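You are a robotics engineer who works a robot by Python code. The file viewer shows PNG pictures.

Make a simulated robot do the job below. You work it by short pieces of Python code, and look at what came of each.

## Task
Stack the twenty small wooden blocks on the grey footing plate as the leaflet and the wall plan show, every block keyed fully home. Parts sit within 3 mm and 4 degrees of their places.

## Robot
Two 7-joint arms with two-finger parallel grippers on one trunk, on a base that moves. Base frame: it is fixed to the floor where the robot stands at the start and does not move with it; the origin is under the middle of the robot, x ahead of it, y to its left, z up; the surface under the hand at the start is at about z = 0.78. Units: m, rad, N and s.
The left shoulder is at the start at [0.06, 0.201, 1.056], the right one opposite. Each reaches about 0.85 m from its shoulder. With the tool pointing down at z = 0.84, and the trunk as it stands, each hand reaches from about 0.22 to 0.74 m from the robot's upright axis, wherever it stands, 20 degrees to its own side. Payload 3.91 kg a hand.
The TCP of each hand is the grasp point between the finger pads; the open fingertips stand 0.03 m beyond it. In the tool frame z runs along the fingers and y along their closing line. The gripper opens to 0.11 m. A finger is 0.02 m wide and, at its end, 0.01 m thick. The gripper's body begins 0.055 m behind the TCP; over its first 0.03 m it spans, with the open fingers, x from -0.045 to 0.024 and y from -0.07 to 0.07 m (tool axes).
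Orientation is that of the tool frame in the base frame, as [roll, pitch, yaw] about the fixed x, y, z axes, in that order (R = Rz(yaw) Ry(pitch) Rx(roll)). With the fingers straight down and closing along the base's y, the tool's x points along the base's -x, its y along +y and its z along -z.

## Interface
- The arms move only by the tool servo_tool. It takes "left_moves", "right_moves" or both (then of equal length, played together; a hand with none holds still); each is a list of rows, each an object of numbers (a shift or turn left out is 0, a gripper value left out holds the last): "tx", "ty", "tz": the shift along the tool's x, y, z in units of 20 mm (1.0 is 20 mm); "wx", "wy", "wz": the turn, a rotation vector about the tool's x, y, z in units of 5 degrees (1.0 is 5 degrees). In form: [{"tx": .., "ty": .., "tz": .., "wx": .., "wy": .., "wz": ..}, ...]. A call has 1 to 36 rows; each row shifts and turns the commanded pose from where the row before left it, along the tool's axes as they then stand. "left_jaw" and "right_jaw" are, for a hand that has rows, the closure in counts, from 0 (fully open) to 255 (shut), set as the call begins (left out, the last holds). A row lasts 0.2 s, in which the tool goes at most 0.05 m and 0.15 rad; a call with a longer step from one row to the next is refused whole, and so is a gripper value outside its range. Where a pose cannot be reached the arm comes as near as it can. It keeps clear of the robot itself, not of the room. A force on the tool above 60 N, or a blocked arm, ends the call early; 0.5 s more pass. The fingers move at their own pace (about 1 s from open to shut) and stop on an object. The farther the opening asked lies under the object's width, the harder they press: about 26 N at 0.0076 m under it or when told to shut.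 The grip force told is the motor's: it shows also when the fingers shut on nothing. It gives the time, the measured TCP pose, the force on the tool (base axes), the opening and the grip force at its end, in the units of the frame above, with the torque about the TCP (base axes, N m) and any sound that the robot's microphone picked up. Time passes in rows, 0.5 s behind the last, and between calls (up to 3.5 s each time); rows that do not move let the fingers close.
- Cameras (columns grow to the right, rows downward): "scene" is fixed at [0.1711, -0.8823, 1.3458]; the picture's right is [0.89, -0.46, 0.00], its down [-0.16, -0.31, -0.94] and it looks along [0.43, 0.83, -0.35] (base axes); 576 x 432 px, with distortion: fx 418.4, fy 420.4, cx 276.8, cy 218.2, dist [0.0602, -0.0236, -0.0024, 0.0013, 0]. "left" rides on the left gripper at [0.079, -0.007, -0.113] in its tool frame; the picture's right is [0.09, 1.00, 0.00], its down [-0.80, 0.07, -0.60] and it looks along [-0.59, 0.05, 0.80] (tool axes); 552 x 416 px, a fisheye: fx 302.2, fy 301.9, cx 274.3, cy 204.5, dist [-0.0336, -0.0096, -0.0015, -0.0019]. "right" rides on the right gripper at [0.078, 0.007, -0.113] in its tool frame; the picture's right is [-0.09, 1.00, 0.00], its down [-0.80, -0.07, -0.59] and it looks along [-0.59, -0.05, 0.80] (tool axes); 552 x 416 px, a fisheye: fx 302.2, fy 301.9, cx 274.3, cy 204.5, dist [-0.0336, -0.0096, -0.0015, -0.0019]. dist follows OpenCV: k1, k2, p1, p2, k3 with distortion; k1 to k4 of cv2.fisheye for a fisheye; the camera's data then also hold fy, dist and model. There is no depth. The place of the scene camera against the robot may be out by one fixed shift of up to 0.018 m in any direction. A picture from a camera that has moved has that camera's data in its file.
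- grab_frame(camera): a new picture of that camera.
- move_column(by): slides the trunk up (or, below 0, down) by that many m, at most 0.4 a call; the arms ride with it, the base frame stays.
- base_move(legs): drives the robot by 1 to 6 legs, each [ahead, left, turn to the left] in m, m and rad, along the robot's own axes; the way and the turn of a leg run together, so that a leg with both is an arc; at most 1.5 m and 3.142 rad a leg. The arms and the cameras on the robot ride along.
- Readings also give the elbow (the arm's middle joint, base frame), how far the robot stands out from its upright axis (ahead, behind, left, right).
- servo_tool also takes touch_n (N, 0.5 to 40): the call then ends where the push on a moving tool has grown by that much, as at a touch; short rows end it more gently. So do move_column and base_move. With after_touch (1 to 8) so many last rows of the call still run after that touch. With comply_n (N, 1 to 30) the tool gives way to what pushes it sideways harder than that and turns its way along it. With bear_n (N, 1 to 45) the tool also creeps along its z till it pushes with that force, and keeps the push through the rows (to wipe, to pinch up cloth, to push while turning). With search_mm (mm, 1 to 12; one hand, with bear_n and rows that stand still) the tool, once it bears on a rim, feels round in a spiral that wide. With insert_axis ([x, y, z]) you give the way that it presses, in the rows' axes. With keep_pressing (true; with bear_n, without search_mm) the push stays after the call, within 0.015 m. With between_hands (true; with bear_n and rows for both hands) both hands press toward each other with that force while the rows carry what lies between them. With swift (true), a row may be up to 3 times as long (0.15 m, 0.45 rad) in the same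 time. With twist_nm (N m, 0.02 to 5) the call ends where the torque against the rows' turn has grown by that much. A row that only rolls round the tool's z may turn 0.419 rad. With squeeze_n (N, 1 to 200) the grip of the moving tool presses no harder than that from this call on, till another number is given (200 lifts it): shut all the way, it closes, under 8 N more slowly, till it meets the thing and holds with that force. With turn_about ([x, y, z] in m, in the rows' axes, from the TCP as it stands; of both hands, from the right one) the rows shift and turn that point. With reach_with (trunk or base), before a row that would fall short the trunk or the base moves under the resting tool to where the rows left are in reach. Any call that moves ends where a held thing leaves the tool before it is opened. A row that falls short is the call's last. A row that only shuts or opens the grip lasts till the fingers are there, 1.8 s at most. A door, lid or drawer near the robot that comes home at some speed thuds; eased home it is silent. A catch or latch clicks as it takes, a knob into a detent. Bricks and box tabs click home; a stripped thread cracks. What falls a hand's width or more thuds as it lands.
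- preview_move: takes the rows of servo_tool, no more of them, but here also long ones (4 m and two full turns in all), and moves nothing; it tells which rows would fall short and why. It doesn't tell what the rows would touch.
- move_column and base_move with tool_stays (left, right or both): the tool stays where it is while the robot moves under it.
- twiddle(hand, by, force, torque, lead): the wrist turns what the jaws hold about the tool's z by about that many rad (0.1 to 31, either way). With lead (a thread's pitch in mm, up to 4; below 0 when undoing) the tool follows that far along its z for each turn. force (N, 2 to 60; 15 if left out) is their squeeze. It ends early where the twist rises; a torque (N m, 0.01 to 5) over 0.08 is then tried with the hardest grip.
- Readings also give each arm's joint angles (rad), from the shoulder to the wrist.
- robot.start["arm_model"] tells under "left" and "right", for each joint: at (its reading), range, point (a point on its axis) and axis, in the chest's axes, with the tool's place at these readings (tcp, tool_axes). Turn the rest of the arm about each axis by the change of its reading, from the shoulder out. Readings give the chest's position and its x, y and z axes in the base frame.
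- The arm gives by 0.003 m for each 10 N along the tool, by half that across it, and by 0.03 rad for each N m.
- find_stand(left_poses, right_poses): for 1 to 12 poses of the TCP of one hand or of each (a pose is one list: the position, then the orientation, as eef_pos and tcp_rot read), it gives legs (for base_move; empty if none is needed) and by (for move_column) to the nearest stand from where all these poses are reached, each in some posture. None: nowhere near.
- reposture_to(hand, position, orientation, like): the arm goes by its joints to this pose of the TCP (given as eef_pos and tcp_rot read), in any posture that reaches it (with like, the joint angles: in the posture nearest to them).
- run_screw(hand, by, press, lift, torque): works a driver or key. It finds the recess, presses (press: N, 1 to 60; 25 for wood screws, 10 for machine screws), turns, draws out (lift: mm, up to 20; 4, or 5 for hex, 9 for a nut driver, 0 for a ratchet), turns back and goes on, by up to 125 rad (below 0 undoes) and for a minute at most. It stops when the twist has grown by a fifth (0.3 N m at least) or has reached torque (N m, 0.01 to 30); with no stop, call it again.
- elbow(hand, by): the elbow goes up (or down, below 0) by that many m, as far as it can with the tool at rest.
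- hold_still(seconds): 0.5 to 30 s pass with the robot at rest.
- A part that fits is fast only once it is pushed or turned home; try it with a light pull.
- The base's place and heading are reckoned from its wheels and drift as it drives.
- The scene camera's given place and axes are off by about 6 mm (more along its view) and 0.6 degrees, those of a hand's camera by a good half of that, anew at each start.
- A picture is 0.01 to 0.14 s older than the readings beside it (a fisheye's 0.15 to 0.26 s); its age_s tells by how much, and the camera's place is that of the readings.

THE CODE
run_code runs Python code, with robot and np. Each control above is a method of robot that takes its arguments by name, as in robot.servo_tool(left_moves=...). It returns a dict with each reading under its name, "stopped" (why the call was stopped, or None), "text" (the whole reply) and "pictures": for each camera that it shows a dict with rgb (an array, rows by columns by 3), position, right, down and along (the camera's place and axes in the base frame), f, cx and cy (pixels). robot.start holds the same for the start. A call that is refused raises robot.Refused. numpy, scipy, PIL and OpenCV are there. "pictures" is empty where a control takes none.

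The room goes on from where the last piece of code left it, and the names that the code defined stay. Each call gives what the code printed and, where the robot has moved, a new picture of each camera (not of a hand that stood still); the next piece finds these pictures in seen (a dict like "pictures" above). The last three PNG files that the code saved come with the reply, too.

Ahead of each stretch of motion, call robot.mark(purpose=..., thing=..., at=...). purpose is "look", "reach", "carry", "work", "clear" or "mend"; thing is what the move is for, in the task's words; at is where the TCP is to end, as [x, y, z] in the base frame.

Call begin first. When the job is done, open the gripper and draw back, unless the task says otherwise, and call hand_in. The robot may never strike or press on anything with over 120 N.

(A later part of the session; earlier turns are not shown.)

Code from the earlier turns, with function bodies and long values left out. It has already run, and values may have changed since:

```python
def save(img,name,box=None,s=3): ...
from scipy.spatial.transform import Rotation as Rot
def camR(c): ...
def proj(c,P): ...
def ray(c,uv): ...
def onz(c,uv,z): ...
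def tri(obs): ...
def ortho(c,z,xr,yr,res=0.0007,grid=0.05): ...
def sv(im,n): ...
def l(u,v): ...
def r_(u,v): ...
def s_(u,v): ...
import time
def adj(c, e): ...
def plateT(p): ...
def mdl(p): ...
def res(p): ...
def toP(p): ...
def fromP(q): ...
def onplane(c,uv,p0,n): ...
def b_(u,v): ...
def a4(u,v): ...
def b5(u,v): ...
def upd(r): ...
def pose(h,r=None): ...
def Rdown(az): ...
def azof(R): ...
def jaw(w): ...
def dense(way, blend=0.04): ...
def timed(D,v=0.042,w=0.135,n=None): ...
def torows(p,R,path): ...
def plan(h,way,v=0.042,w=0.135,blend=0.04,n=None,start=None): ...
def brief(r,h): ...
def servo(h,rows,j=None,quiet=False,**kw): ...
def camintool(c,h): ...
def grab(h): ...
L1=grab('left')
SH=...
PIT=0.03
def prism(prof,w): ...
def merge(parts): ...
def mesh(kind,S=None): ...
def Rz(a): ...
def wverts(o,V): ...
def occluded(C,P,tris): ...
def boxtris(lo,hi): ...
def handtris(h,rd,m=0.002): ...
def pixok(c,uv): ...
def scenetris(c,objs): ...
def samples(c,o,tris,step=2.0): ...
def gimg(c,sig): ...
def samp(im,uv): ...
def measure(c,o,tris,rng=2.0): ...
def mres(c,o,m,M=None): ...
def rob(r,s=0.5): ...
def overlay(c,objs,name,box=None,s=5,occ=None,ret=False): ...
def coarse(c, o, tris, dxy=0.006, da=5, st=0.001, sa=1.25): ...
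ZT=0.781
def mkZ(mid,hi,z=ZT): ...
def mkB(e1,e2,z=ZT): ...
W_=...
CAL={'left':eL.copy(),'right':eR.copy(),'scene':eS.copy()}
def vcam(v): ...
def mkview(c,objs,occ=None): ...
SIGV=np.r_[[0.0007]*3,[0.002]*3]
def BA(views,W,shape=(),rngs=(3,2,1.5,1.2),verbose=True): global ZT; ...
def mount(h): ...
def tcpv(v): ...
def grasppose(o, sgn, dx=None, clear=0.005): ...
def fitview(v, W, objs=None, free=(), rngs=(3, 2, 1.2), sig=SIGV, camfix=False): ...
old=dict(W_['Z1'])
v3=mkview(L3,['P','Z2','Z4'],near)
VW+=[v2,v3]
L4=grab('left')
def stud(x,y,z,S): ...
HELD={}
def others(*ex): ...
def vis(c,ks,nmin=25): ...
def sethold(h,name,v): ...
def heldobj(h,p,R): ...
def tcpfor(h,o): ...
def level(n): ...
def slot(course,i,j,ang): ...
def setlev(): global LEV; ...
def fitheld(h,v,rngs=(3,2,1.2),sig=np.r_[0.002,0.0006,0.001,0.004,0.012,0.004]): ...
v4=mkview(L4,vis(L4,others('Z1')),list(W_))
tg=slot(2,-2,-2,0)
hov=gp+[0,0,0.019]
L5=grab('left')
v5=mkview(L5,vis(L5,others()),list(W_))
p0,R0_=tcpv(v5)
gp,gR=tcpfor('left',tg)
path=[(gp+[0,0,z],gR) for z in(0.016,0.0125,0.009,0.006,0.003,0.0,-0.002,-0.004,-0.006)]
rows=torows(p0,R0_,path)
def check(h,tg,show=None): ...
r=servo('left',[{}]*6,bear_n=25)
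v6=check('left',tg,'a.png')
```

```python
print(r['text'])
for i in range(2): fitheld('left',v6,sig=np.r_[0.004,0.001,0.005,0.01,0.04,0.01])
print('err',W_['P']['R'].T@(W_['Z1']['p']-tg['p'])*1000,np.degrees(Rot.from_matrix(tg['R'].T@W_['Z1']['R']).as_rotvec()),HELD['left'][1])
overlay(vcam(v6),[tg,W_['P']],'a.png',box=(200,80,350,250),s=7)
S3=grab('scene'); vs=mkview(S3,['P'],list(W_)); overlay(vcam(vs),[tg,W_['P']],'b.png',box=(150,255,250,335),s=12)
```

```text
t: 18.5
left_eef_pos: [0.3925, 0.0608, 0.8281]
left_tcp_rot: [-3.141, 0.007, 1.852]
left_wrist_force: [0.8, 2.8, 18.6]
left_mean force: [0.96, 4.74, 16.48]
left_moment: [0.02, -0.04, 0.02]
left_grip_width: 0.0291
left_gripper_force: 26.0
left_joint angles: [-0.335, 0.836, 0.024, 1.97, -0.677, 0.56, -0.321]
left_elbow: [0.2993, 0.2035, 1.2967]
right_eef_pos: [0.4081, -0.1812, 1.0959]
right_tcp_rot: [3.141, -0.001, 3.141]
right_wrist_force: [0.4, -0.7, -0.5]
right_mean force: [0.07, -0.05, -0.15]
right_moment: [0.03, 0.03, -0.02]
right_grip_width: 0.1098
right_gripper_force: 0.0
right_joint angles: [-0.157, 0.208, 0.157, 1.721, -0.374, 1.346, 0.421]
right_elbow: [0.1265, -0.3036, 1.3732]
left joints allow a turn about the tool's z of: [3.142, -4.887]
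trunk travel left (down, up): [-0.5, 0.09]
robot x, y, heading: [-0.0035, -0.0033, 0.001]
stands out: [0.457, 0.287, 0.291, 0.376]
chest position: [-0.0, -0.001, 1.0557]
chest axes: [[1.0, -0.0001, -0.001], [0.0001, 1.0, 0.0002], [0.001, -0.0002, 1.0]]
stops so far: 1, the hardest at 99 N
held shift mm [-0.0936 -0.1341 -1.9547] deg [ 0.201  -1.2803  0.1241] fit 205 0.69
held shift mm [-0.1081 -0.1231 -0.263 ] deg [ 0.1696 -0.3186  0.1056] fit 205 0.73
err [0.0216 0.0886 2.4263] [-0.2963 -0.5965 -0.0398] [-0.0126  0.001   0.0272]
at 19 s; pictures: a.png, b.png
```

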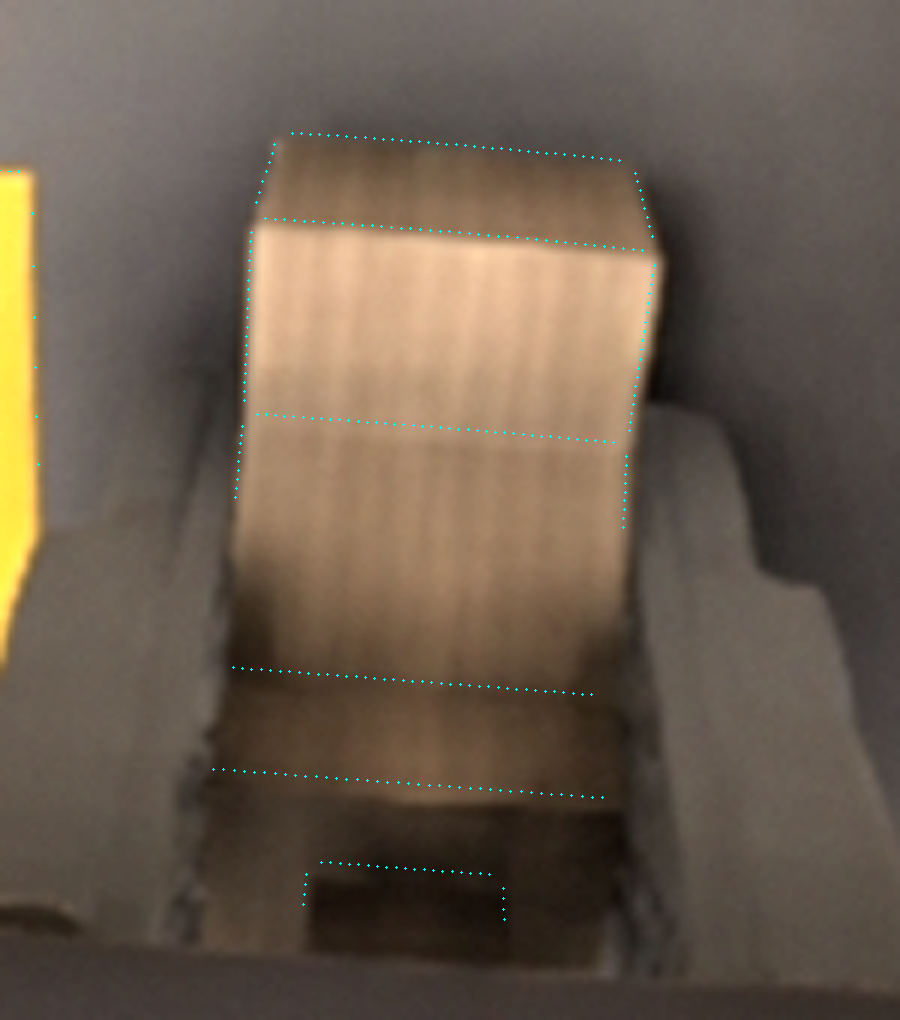

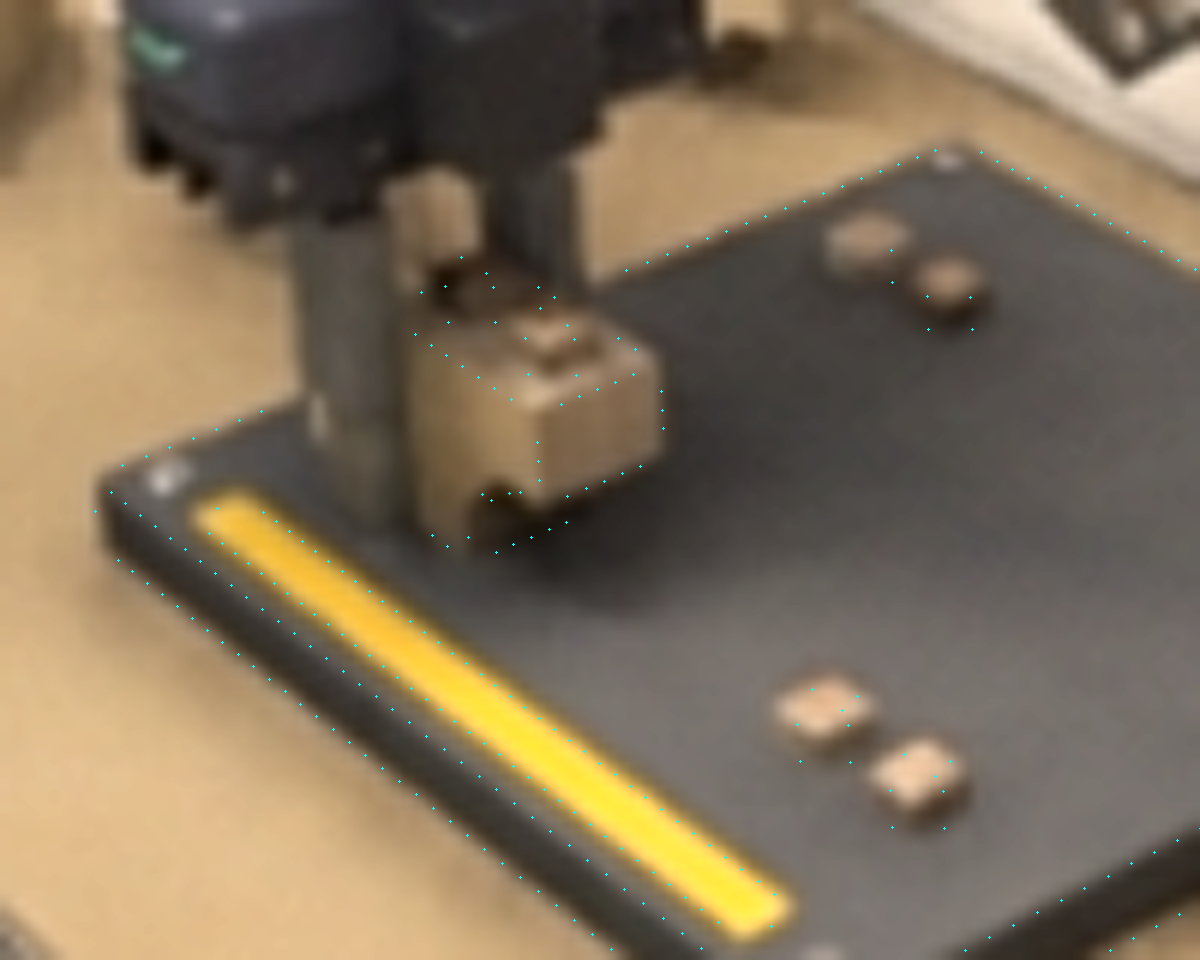

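```python
p0,R0_=tcpv(v6); o=dict(tg,p=tg['p']+[0,0,0.0023]); W_['Z1']=o; del HELD['left']
g=o['p']+o['R']@np.array([-0.004,0,SH['H']+0.03+0.0012]); Rg=Rdown(azof(o['R'])+np.pi)
rows,path=plan('left',[(p0+[0,0,0.012],R0_),(g,Rg)],v=0.02,start=(p0,R0_),blend=0.01)
robot.mark(purpose='mend',thing='stepped block 1: grip its stud to press it home',at=g.tolist())
r=servo('left',[{},{}]+rows,jaw(0.04))
r=servo('left',[{}],255)
L7=grab('left'); v7=mkview(L7,vis(L7,others('Z1')),list(W_)); print(fitview(v7,W_,rngs=(5,3,2,1.2)),v7['e'])
sethold('left','Z1',v7); LOOSE=np.r_[0.004,0.001,0.005,0.01,0.04,0.01]
fitheld('left',v7,sig=LOOSE); print('err',W_['P']['R'].T@(W_['Z1']['p']-tg['p'])*1000,np.degrees(Rot.from_matrix(tg['R'].T@W_['Z1']['R']).as_rotvec()),HELD['left'][1])
overlay(vcam(v7),list(W_.values()),'a.png',box=(170,30,380,240),s=5)
```

```text
left t 21.2 stop: None pos [0.3944, 0.0529, 0.8735] rot [-3.139, 0.007, 1.852] F [0.4, 1.0, -0.8] M [0.01, -0.02, 0.01] w 0.0402 g 0.1
   | left joints allow a turn about the tool's z of: [2.967, -4.712]
   | stops so far: 1, the hardest at 99 N
left t 22.2 stop: None pos [0.3954, 0.0524, 0.8726] rot [-3.133, -0.001, 1.85] F [0.4, 0.9, 0.9] M [0.02, 0.02, -0.04] w 0.0285 g 26.3
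   | left joints allow a turn about the tool's z of: [2.967, -4.712]
   | stops so far: 1, the hardest at 99 N
{'P': (258, 0.68)} [-0.0013  0.0001  0.0007 -0.0013 -0.0021 -0.0006]
in hand Z1 [-4.2927  0.9205 70.5386] [-0.5598  0.0385 -0.0272]
held shift mm [-0.1729  0.3259  0.705 ] deg [ 0.1591 -0.2193  0.3264] fit 366 0.76
err [0.1735 0.319  1.592 ] [-0.1589 -0.2224 -0.3244] [-0.0045  0.0012  0.0712]
at 22 s; pictures: scene, left, a.png
```

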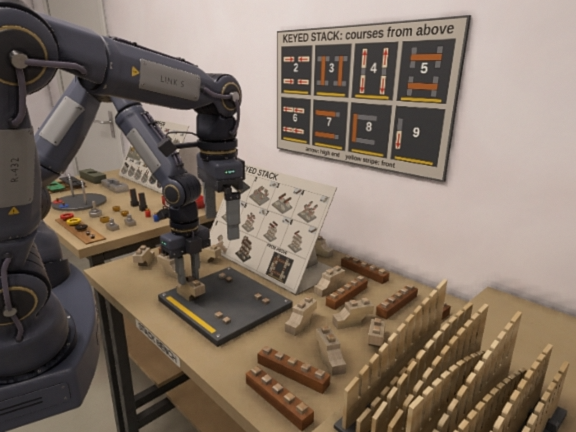

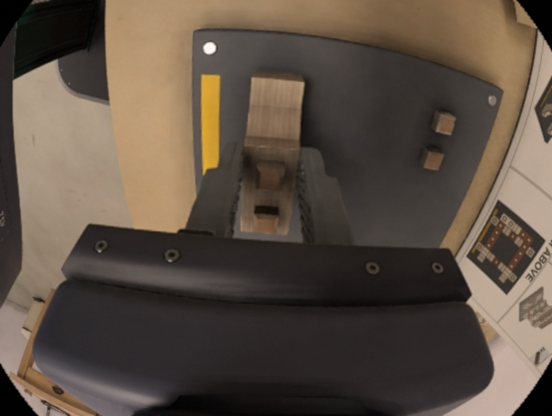

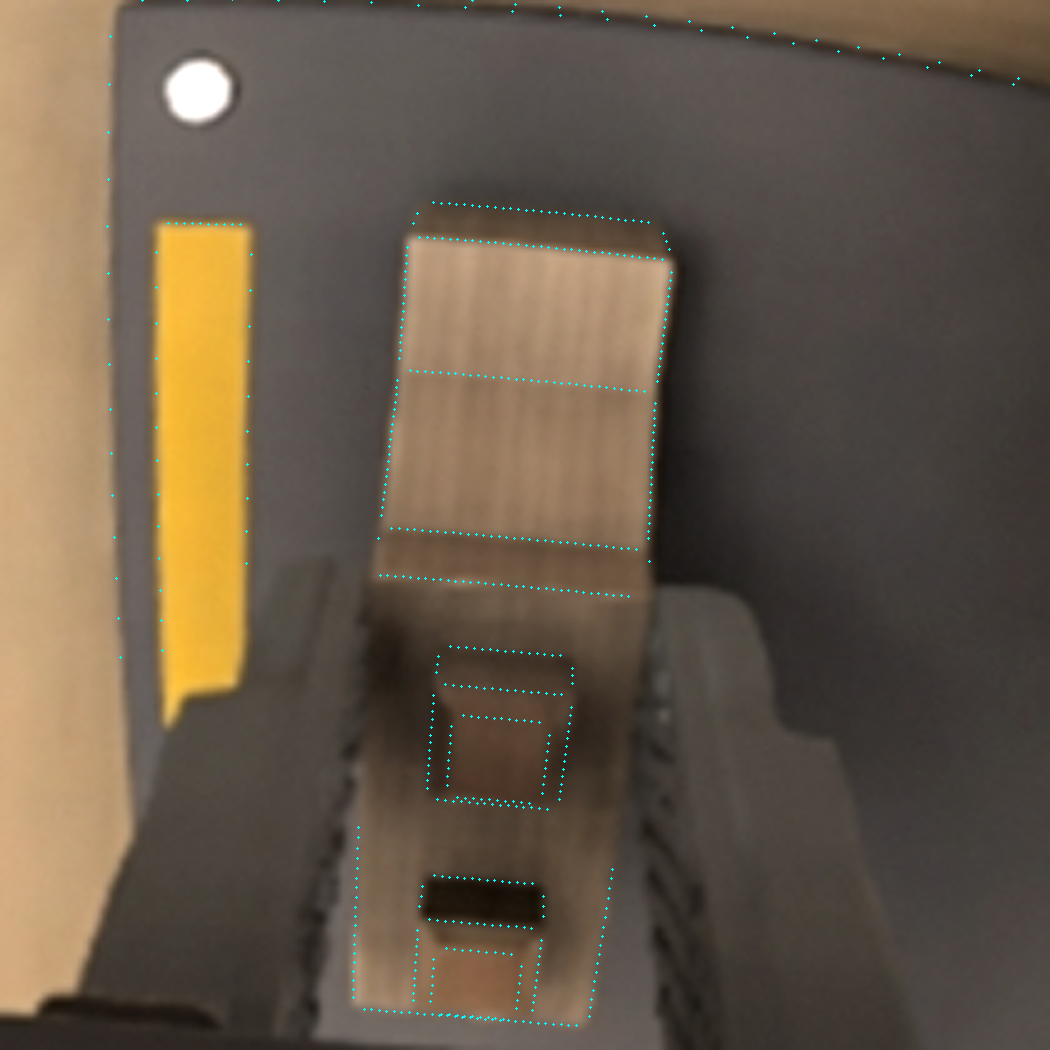

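```python
def startpose(v):
    p,R=tcpv(v); h=v['c']['name']; F=np.array(v['c']['rd'][h+'_wrist_force'],float); F=np.where(np.abs(F)>1.5,F,0); f=R.T@F
    return p-R@(f*[0.00015,0.00015,0.0003]),R
p0,R0_=tcpv(v7); g=p0+[0,0,0.007]
robot.mark(purpose='mend',thing='stepped block 1: grip its stud to press it home',at=g.tolist())
r=servo('left',[{},{},{'tz':-0.2},{'tz':-0.15}],jaw(0.034))
r=servo('left',[{}],255)
L7=grab('left'); del HELD['left']; v7=mkview(L7,vis(L7,others('Z1')),list(W_)); print(fitview(v7,W_,rngs=(5,3,2,1.2)),v7['e'])
sethold('left','Z1',v7)
fitheld('left',v7,sig=LOOSE); print('err',W_['P']['R'].T@(W_['Z1']['p']-tg['p'])*1000,np.degrees(Rot.from_matrix(tg['R'].T@W_['Z1']['R']).as_rotvec()),HELD['left'][1])
overlay(vcam(v7),list(W_.values()),'a.png',box=(170,30,380,240),s=5)
```

```text
left t 23.7 stop: None pos [0.3955, 0.053, 0.8788] rot [-3.139, 0.006, 1.85] F [-1.0, 0.4, 0.1] M [0.03, 0.0, -0.01] w 0.0345 g 0.2
   | left joints allow a turn about the tool's z of: [2.967, -4.712]
   | stops so far: 1, the hardest at 99 N
left t 24.7 stop: None pos [0.3956, 0.0531, 0.8792] rot [-3.138, 0.006, 1.85] F [0.0, -0.4, 0.4] M [-0.01, -0.01, -0.03] w 0.0132 g 25.9
   | left joints allow a turn about the tool's z of: [2.967, -4.712]
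   | stops so far: 1, the hardest at 99 N
{'P': (258, 0.71)} [-0.0007 -0.0006 -0.0004  0.0007 -0.0004  0.    ]
in hand Z1 [-3.8497  1.5937 78.4875] [-0.1622  0.0318  0.3014]
held shift mm [ 0.0242 -0.1875 -0.3724] deg [-0.241   0.0237  0.2082] fit 275 0.77
err [0.1476 0.1335 1.9653] [ 0.0825 -0.1991 -0.532 ] [-0.0038  0.0014  0.0781]
at 25 s; pictures: scene, left, a.png
```

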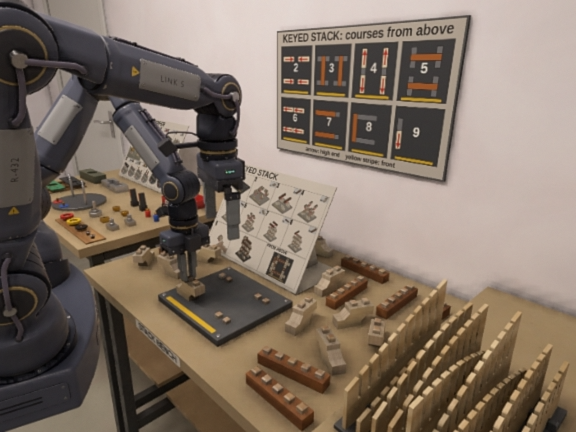

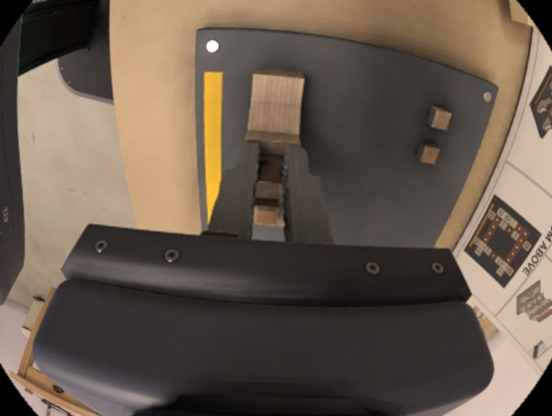

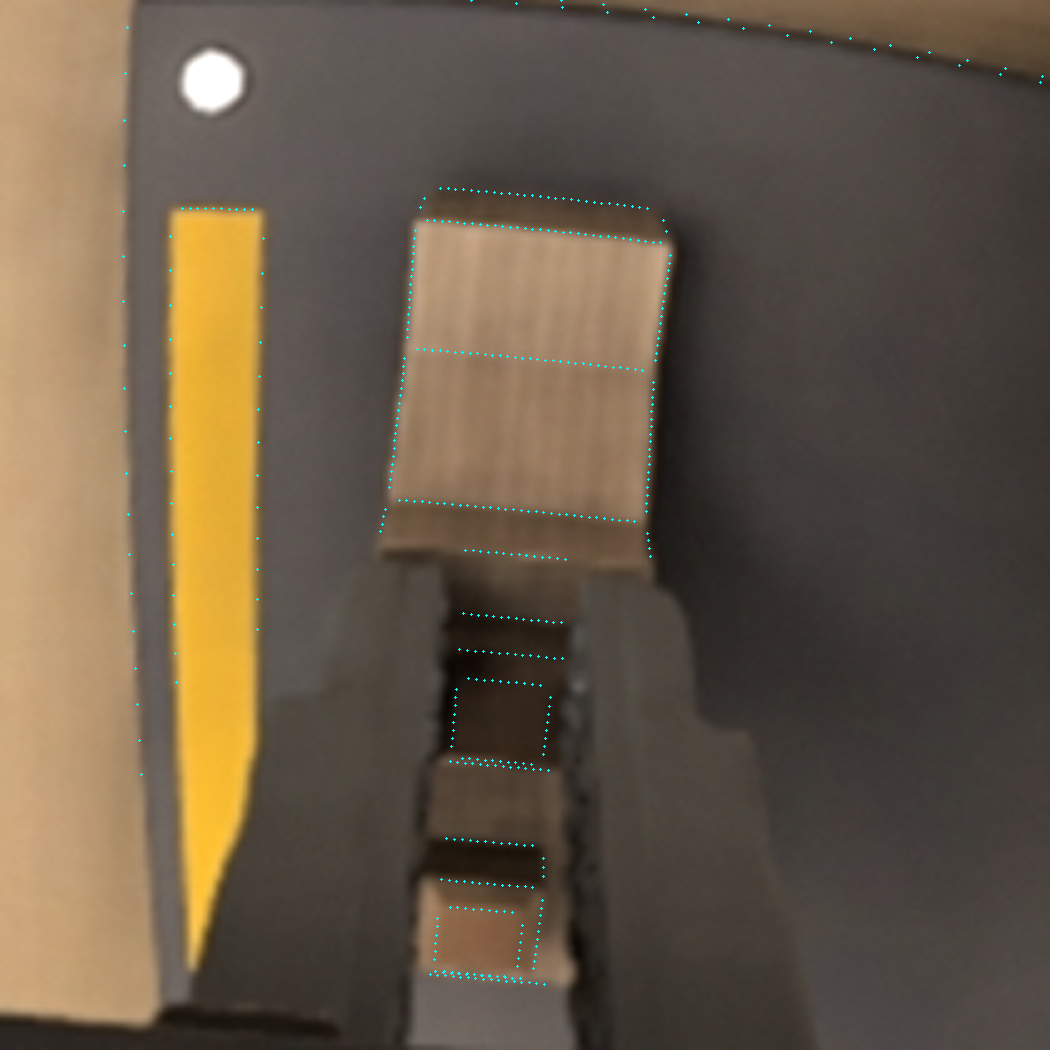

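```python
robot.mark(purpose='work',thing='press stepped block 1 home',at=(tcpv(v7)[0]-[0,0,0.003]).tolist())
r=servo('left',[{}]*8,bear_n=30)
print(r.get('left_mean force'))
def check(h,tg,show=None,sig=None):
    c=grab(h); n=HELD[h][0]; W_[n]=heldobj(h,*pose(h))
    v=mkview(c,vis(c,others()),list(W_)); print(fitview(v,W_,rngs=(5,3,2,1.2)),v['e'])
    fitheld(h,v,sig=LOOSE if sig is None else sig)
    v['err']=W_['P']['R'].T@(W_[n]['p']-tg['p'])*1000; v['rerr']=np.degrees(Rot.from_matrix(tg['R'].T@W_[n]['R']).as_rotvec())
    print('ERR mm',v['err'].round(2),'deg',v['rerr'].round(2),'in hand',(HELD[h][1]*1000).round(1))
    if show: overlay(vcam(v),list(W_.values()),show,box=(40,0,520,245))
    return v
v8=check('left',tg,'a.png')
```

```text
left t 26.5 stop: None pos [0.3957, 0.0522, 0.8762] rot [-3.141, 0.004, 1.849] F [-2.3, 2.6, 28.4] M [0.16, 0.09, -0.07] w 0.0133 g 26.3
   | left joints allow a turn about the tool's z of: [2.967, -4.712]
   | stops so far: 1, the hardest at 99 N
[-2.29, 2.58, 23.78]
{'P': (256, 0.71)} [-0.0019 -0.0012 -0.0002  0.0014 -0.0029 -0.0011]
held shift mm [ 0.2949 -0.3564 -3.178 ] deg [ 0.1356  0.0357 -0.3824] fit 265 0.77
ERR mm [0.19 0.62 1.62] deg [ 0.16  0.06 -0.25] in hand [-3.5  1.  74.9]
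at 27 s; pictures: scene, left, a.png
```

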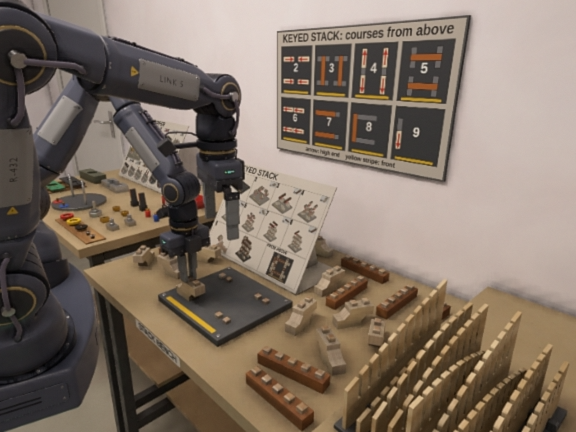

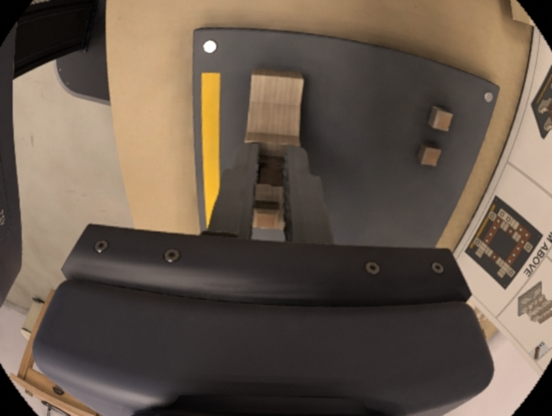

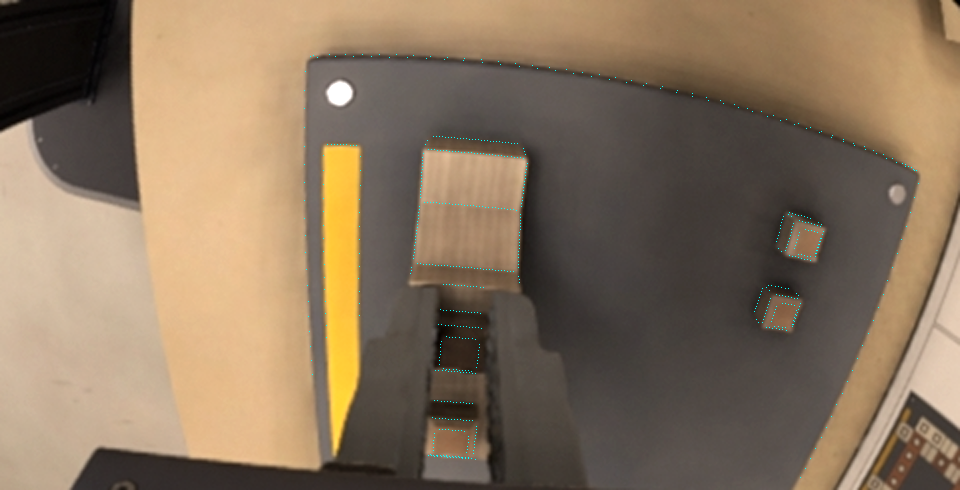

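```python
SH.update(pl=SH['pu'],pr=SH['pu'],pf=SH['pv'],pb=SH['pv'],psh=SH['sh'],yl=SH['yu'],gap=0.0015)
_mesh=mesh
def mesh(kind,S=None):
    S=S or SH
    if kind=='P':
        V,E,T,W=prism([(-S['pl'],-S['pt']),(S['pr'],-S['pt']),(S['pr'],0),(-S['pl'],0)],1); V=[(x,-S['pf'] if y<0 else S['pb'],z) for x,y,z in V]
        st=([(-S['yl'],S['yv0'],2e-4),(S['yu'],S['yv0'],2e-4),(S['yu'],S['yv1'],2e-4),(-S['yl'],S['yv1'],2e-4)],[(0,1),(1,2),(2,3),(3,0)],[],[1]*4)
        return merge([(V,E,T,W),st]+[stud(i*PIT,j*PIT,0,dict(S,sh=S['psh'])) for i in(-3,-2,2,3) for j in(-2,2)])
    return _mesh(kind,S)
def BA2(views,W,shape=(),att={},rngs=(2,1.5,1.2),intr=False):
    # att: name -> function(S,O) giving the object from the plate
    global ZT
    names=sorted({k for v in views for k in v['objs'] if k not in att}); cn=['left','right','scene']; nv=len(views)
    for rng in rngs:
        ms=[]
        for v in views:
            c=vcam(v); tris=scenetris(c,[W[k] for k in v['occ']]+v.get('xo',[])); ms.append({k:m for k in v['objs'] if (m:=measure(c,W[k],tris,rng)) is not None})
        x0=np.r_[np.concatenate([CAL[k] for k in cn]),np.concatenate([v['e'] for v in views]),np.zeros(3*len(names)),ZT,[SH[k] for k in shape]]
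        io=18+6*nv; iz=io+3*len(names)
        def unpack(x):
            S=dict(SH); S.update(zip(shape,x[iz+1:])); O={}
            for i,k in enumerate(names):
                d=x[io+3*i:io+3*i+3]; O[k]=dict(W[k],p=np.r_[W[k]['p'][:2]+d[:2],x[iz]+(S['pt'] if k=='P' else 0)],R=Rz(d[2])@W[k]['R'])
            for k,fn in att.items(): O[k]=fn(S,O)
            return S,O
        def fv(x,i,O,M):
            v=views[i]; j=cn.index(v['c']['name']); e=x[18+6*i:24+6*i]; c=adj(v['c'],x[6*j:6*j+6]+e)
            return np.concatenate([rob(mres(c,O[k],m,M[O[k]['k']]),0.25*rng)*m['w']/0.8 for k,m in ms[i].items()]+[e/(SIGV if j<2 else 1e-5)])
        def pri(x): return np.concatenate([x[:12]/np.tile([0.002]*3+[0.004]*3,2),x[12:18]/np.r_[[0.01]*3,[0.007]*3],(x[iz+1:]-x0[iz+1:])/0.003,x[io:iz]/0.05])
        x=x0.copy(); I=np.eye(len(x))*1e-6
        for it in range(3):
            S,O=unpack(x); M={k:mesh(k,S) for k in 'ZBP'}; rs=[fv(x,i,O,M) for i in range(nv)]+[pri(x)]; off=np.r_[0,np.cumsum([len(a) for a in rs])]; r0=np.concatenate(rs); J=np.zeros((len(r0),len(x)))
            for a in range(len(x)):
                y=x+I[a]
                if a<18: vi=[i for i,v in enumerate(views) if v['c']['name']==cn[a//6]]; O2,M2=O,M
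                elif a<io: vi=[(a-18)//6]; O2,M2=O,M
                else:
                    S2_,O2=unpack(y); M2={k:mesh(k,S2_) for k in 'ZBP'} if a>iz else M
                    vi=[i for i in range(nv) if a>=iz or names[(a-io)//3] in ms[i] or names[(a-io)//3]=='P']
                for i in vi: J[off[i]:off[i+1],a]=(fv(y,i,O2,M2)-rs[i])/1e-6
                J[off[nv]:,a]=(pri(y)-rs[nv])/1e-6
            x=x-np.linalg.solve(J.T@J,J.T@r0)
        S,O=unpack(x); SH.update(S); W.update(O); ZT=x[iz]
        for j,k in enumerate(cn): CAL[k]=x[6*j:6*j+6].copy()
        for i,v in enumerate(views): v['e']=x[18+6*i:24+6*i].copy()
        print(rng,'cost',round((r0**2).sum()),len(r0))
    sd=np.sqrt(np.diag(np.linalg.inv(J.T@J)))
    print('ZT',ZT,sd[iz]); print(', '.join('%s %.2f(%.2f)'%(k,SH[k]*1000,sd[iz+1+i]*1000) for i,k in enumerate(shape)))
    for j,k in enumerate(cn): print(k,CAL[k],sd[6*j:6*j+6])
    print(np.array([v['e']*1000 for v in views]).round(1))
WB=dict(W_); WB['Z1o']=old; WB['Z1']=dict(k='Z',p=np.array([0.2849,0.2382,ZT]),R=Rz(np.radians(-106.8))); fitview(v3,WB,free=['Z1'],camfix=True)
WB['Z1p']=dict(tg,p=tg['p']+[0,0,0.0015])
v5['objs']=['P'];v5['occ']=['P']; v5['xo']=[dict(tg,p=tg['p']+[0,0,0.0195])]
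for v in(v6,v7,v8): v['objs']=['P','Z1p']; v['occ']=['P','Z1p']
def att1(S,O): P=O['P']; return dict(k='Z',p=P['p']+P['R']@np.array([-0.06+S['gx'],-0.06+S['gy'],S['gap']]),R=P['R'])
SH.update(gx=0,gy=0)
VA=VW+[v5,v6,v7,v8]
t0=time.time()
BA2(VA,WB,('pl','pr','pf','pb','pt','psh','yl','yu','yv0','yv1','gap','gx','gy','a','w','H','b','c','h1','h2','sw','sh','sc','st'),{'Z1p':att1},(2.5,2,1.5,1.2))
print(time.time()-t0)
overlay(vcam(v8),[WB['P'],WB['Z1p']],'a.png',box=(170,10,510,240),s=4)
```

```text
2.5 cost 1312 10150
2 cost 1045 10080
1.5 cost 749 9862
1.2 cost 586 9661
ZT 0.7819714558789902 0.0014931330635868842
pl 129.91(0.12), pr 130.40(0.35), pf 114.90(0.22), pb 113.90(0.20), pt 16.50(0.15), psh 8.12(0.19), yl 99.90(0.17), yu 99.60(0.82), yv0 -108.52(0.22), yv1 -96.22(0.21), gap 1.69(0.31), gx 0.08(0.18), gy -0.11(0.19), a 44.67(0.06), w 14.69(0.03), H 47.15(0.15), b 14.60(0.06), c 28.50(0.10), h1 12.37(0.20), h2 21.01(0.16), sw 6.96(0.02), sh 8.19(0.09), sc 1.89(0.16), st 2.55(0.33)
left [ 0.0039  0.0021 -0.0014 -0.0062 -0.0037 -0.0045] [0.0006 0.001  0.0012 0.0011 0.0016 0.0018]
right [ 0.0002  0.0013  0.0014 -0.0027  0.0016 -0.0052] [0.0011 0.0014 0.0014 0.0025 0.0023 0.0023]
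scene [-0.0029 -0.0073  0.0058  0.0075 -0.0048 -0.0004] [0.0025 0.0023 0.0018 0.0016 0.0022 0.0016]
[[ 0.2  0.6  0.8 -1.9 -1.1 -0.7]
 [ 0.   0.2  0.2 -0.7  0.4 -1.3]
 [-0.  -0.   0.   0.  -0.  -0. ]
 [ 0.6  0.2  1.3 -0.1  0.6  0.7]
 [-0.4 -0.6 -0.3 -0.2  0.2  0.6]
 [ 0.8  1.5 -1.2 -1.3  1.9 -2. ]
 [ 1.   0.   0.1  1.1  0.3  1.1]
 [-0.1  0.1 -0.5 -0.1 -0.4  0.6]
 [-0.8 -0.3 -0.4  0.7 -1.7 -0.6]
 [ 0.4 -0.2 -0.1  0.1  0.2 -0.2]
 [-1.2 -0.9  0.2  0.2 -0.9 -0.5]]
13.42258071899414
at 27 s; pictures: a.png
```

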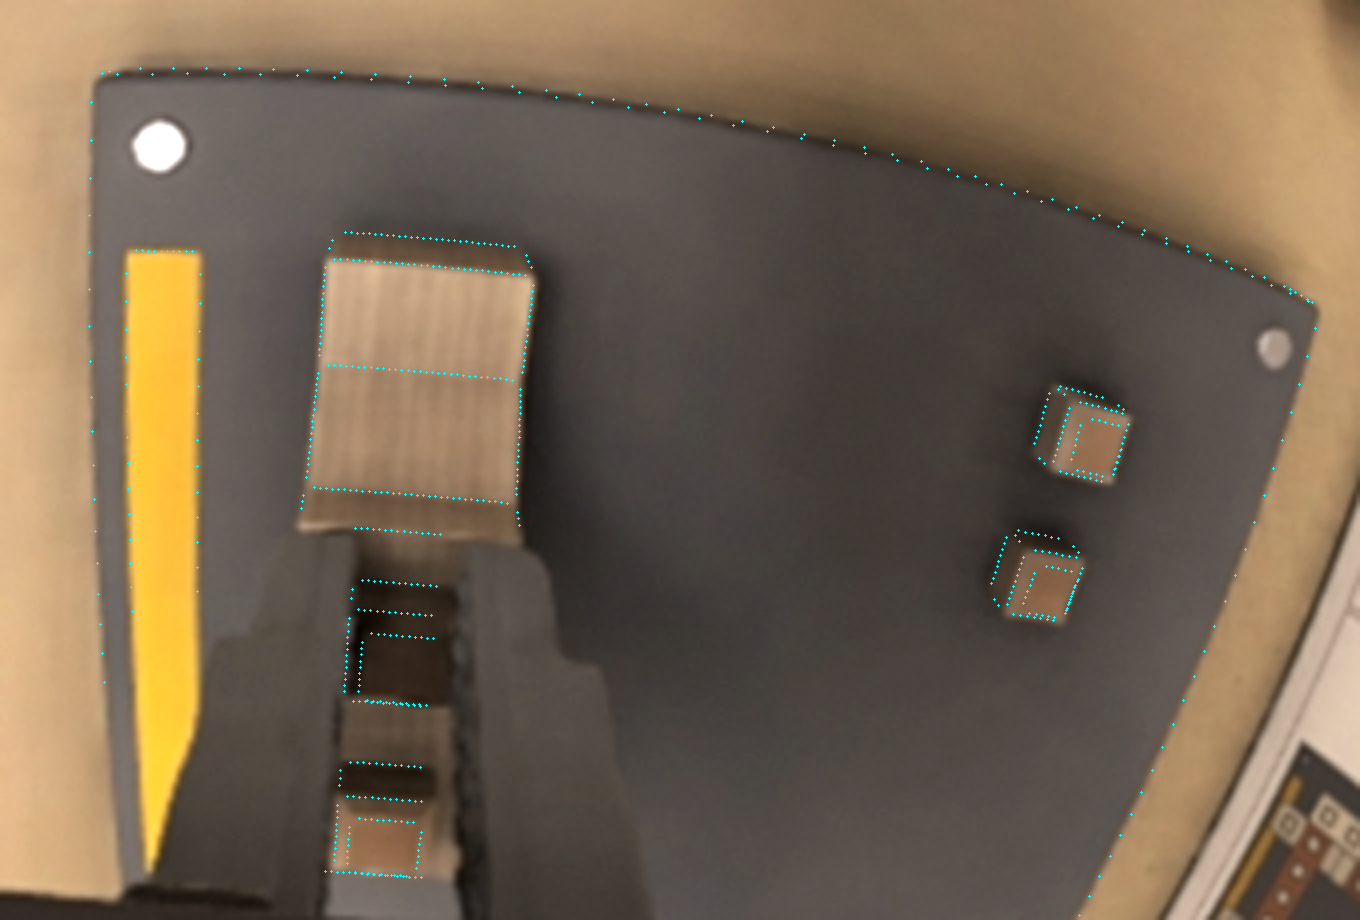

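```python
W_.update({k:WB[k] for k in W_ if k!='Z1'}); setlev(); tg=slot(2,-2,-2,0)
print(tcpv(v6)[0],tcpv(v8)[0],W_['P']['p'])
W_['Z1']=WB['Z1p']; sethold('left','Z1',v8)
r=servo('left',[{}]*7,bear_n=42)
print(r.get('left_mean force'))
v9=check('left',tg,'a.png'); print(tcpv(v9)[0])
```

```text
[0.3935 0.0612 0.828 ] [0.3961 0.0524 0.8748] [0.4725 0.0086 0.7985]
in hand Z1 [-3.19    1.0908 74.6859] [ 0.0119  0.0888 -0.2437]
left t 28.1 stop: None pos [0.3956, 0.0522, 0.8761] rot [-3.141, 0.004, 1.849] F [-3.6, 5.1, 40.6] M [0.18, 0.13, -0.06] w 0.0133 g 26.4
   | left joints allow a turn about the tool's z of: [2.967, -4.712]
   | stops so far: 1, the hardest at 99 N
[-3.34, 4.72, 40.68]
{'P': (260, 0.75)} [-0.0009 -0.0008  0.0002  0.0007 -0.002  -0.0007]
held shift mm [-0.0384 -0.0594  0.2702] deg [0.0774 0.1394 0.1836] fit 269 0.78
ERR mm [ 0.17 -0.03  1.44] deg [-0.09  0.16 -0.21] in hand [-3.2  1.  75. ]
[0.3963 0.0524 0.8749]
at 28 s; pictures: scene, a.png
```

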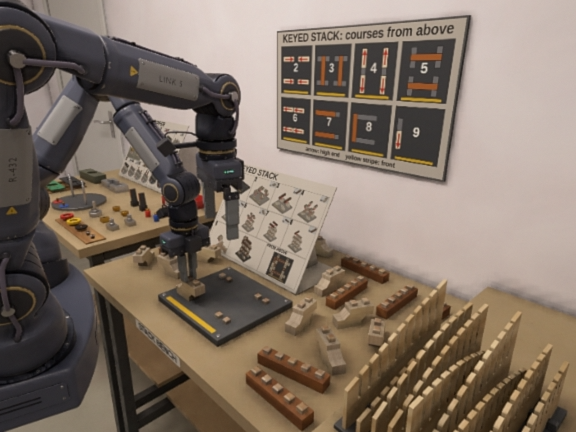

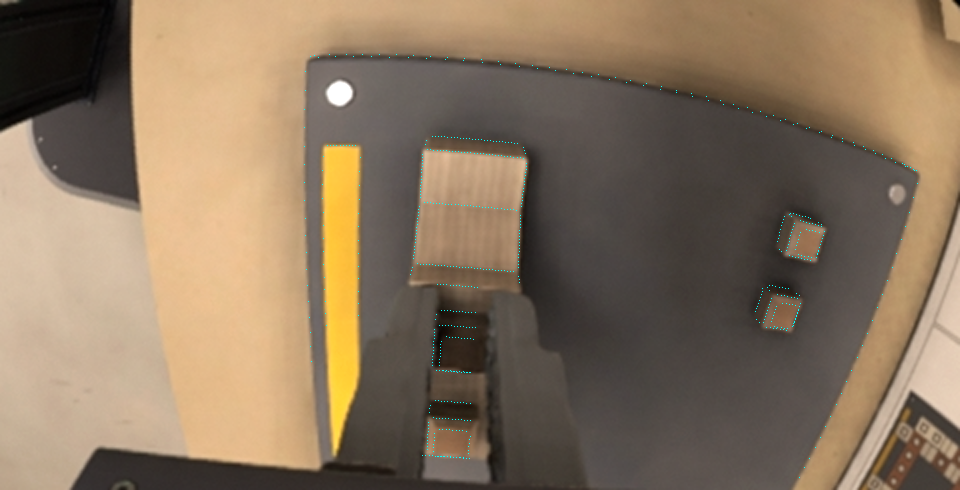

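```python
robot.mark(purpose='work',thing='light pull on stepped block 1',at=(tcpv(v9)[0]+[0,0,0.002]).tolist())
r=servo('left',[{'tz':-0.25,'tx':0.015,'ty':-0.005},{'tz':-0.25,'tx':0.015,'ty':-0.005},{'tz':-0.15},{'tz':-0.08},{},{},{}])
print(r.get('left_mean force'))
v10=check('left',tg,'a.png'); print(tcpv(v10)[0])
```

```text
left t 29.6 stop: None pos [0.3955, 0.0523, 0.8767] rot [3.14, 0.002, 1.849] F [1.2, -0.8, 3.6] M [0.1, -0.05, -0.04] w 0.0132 g 25.9
   | left joints allow a turn about the tool's z of: [2.967, -4.712]
   | stops so far: 1, the hardest at 99 N
[1.02, -0.64, 2.17]
{'P': (252, 0.74)} [ 0.0002 -0.0006 -0.0003  0.0007  0.0004  0.0002]
held shift mm [-0.0613 -0.0507 -0.0611] deg [ 0.0407 -0.1094  0.1124] fit 271 0.77
ERR mm [-0.16 -0.49  1.57] deg [-0.12  0.08 -0.37] in hand [-3.3  1.  74.9]
[0.3958 0.0526 0.8749]
at 30 s; pictures: scene, a.png
```

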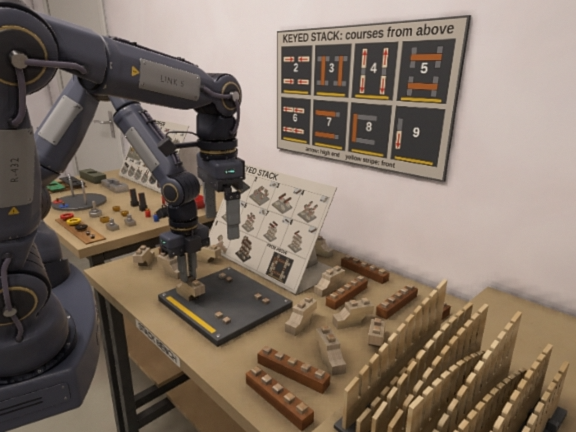

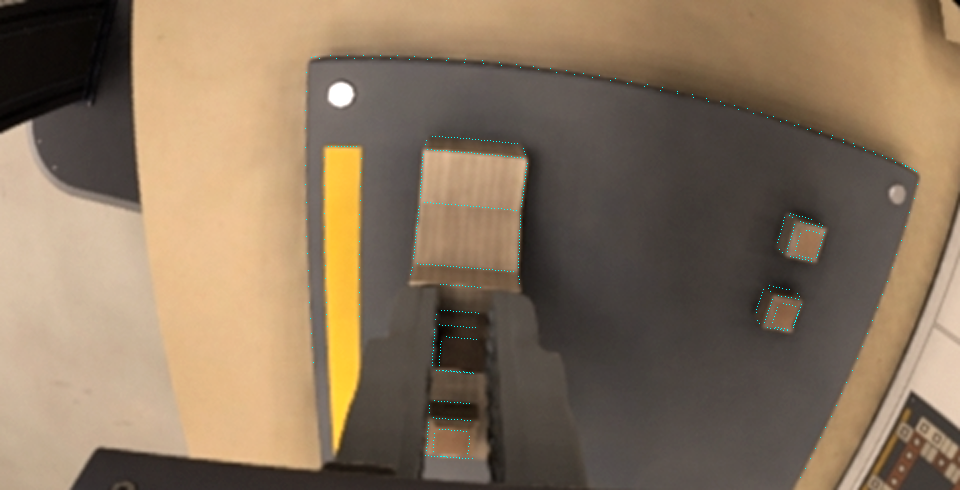

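```python
r=servo('left',[{'tz':-0.1},{'tz':-0.07},{},{},{}])
print(r.get('left_mean force'))
v11=check('left',tg); print(tcpv(v11)[0])
```

```text
left t 30.7 stop: None pos [0.3946, 0.0528, 0.8776] rot [-3.14, 0.001, 1.849] F [0.3, -0.5, 0.2] M [-0.05, -0.12, 0.02] w 0.0132 g 26.0
   | left joints allow a turn about the tool's z of: [2.967, -4.712]
   | stops so far: 1, the hardest at 99 N
[1.23, -1.04, 0.28]
{'P': (253, 0.76)} [ 0.0009 -0.0006  0.0001  0.0006  0.0007  0.0009]
held shift mm [-0.226  -0.0045  0.0685] deg [ 0.0294 -0.285   0.0203] fit 268 0.79
ERR mm [-0.15 -0.64  3.36] deg [-0.28 -0.09 -0.23] in hand [-3.5  1.  75. ]
[0.3958 0.0526 0.8768]
at 31 s; pictures: scene
```

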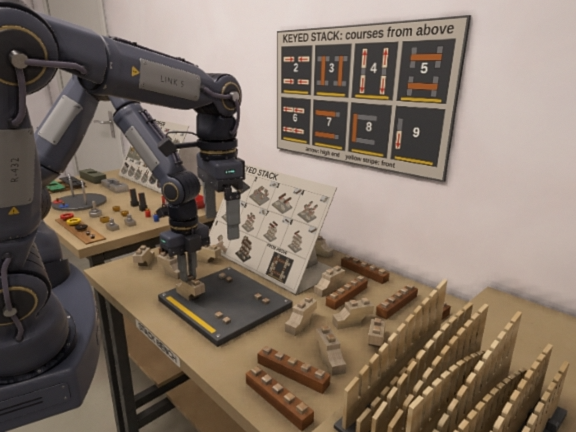

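```python
SH.update(yz=0.0002,sz=0.0,pu=0.13,pv=0.1144)
def mesh(kind,S=None):
    S=S or SH
    if kind=='P':
        pr=prism([(-S['pu'],-S['pt']),(S['pu'],-S['pt']),(S['pu'],0),(-S['pu'],0)],S['pv']); z=S['yz']
        st=([(-S['yu'],S['yv0'],z),(S['yu'],S['yv0'],z),(S['yu'],S['yv1'],z),(-S['yu'],S['yv1'],z)],[(0,1),(1,2),(2,3),(3,0)],[],[1]*4)
        return merge([pr,st]+[stud(i*PIT,j*PIT,S['sz'],S) for i in(-3,-2,2,3) for j in(-2,2)])
    return _mesh(kind,S)
BA2(VA,WB,('pu','pv','pt','yz','sz','yu','yv0','yv1','gap','gx','gy','a','w','H','b','c','h1','h2','sw','sh'),{'Z1p':att1},(2,1.5,1.2,1.2))
overlay(vcam(VW[3]),[WB['P']],'a.png',box=(255,165,495,250),s=5)
save(L1,'b.png',(420,160,500,250),14)
save(L5,'c.png',(170,35,260,125),12)
```

```text
2 cost 1029 10036
1.5 cost 743 9859
1.2 cost 583 9654
1.2 cost 583 9664
ZT 0.7823416942578789 0.001480930713296208
pu 129.76(0.11), pv 114.49(0.15), pt 16.36(0.15), yz 0.92(0.32), sz 0.65(0.18), yu 99.96(0.19), yv0 -108.04(0.16), yv1 -95.78(0.15), gap 1.85(0.31), gx 0.19(0.17), gy 0.21(0.16), a 44.66(0.06), w 14.68(0.02), H 47.11(0.15), b 14.60(0.06), c 28.50(0.10), h1 12.38(0.20), h2 21.00(0.16), sw 6.96(0.02), sh 8.13(0.08)
left [ 0.0036  0.0021 -0.0017 -0.0065 -0.003  -0.0041] [0.0006 0.001  0.0012 0.0011 0.0016 0.0018]
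right [ 0.0011  0.0008  0.0014 -0.0037  0.0015 -0.0056] [0.0011 0.0014 0.0014 0.0024 0.0023 0.0023]
scene [-0.0036 -0.0078  0.0071  0.0073 -0.0046 -0.0007] [0.0025 0.0023 0.0017 0.0016 0.0022 0.0016]
[[ 0.1  0.5  0.9 -1.7 -0.6 -0.4]
 [ 0.1  0.1  0.2 -0.9  0.4 -1.4]
 [-0.  -0.   0.   0.  -0.  -0. ]
 [ 0.6  0.1  1.3 -0.5  0.4  0.5]
 [-0.3 -0.7 -0.3 -0.2  0.   0.4]
 [ 0.7  1.5 -1.1 -1.2  1.9 -2.1]
 [ 1.   0.1  0.2  1.2 -0.1  0.8]
 [-0.1  0.1 -0.6 -0.1 -0.3  0.7]
 [-0.8 -0.3 -0.5  0.5 -1.7 -0.6]
 [ 0.4 -0.2 -0.1  0.1  0.3  0.1]
 [-1.2 -0.9  0.1  0.3 -0.8 -0.4]]
at 31 s; pictures: a.png, b.png, c.png
```

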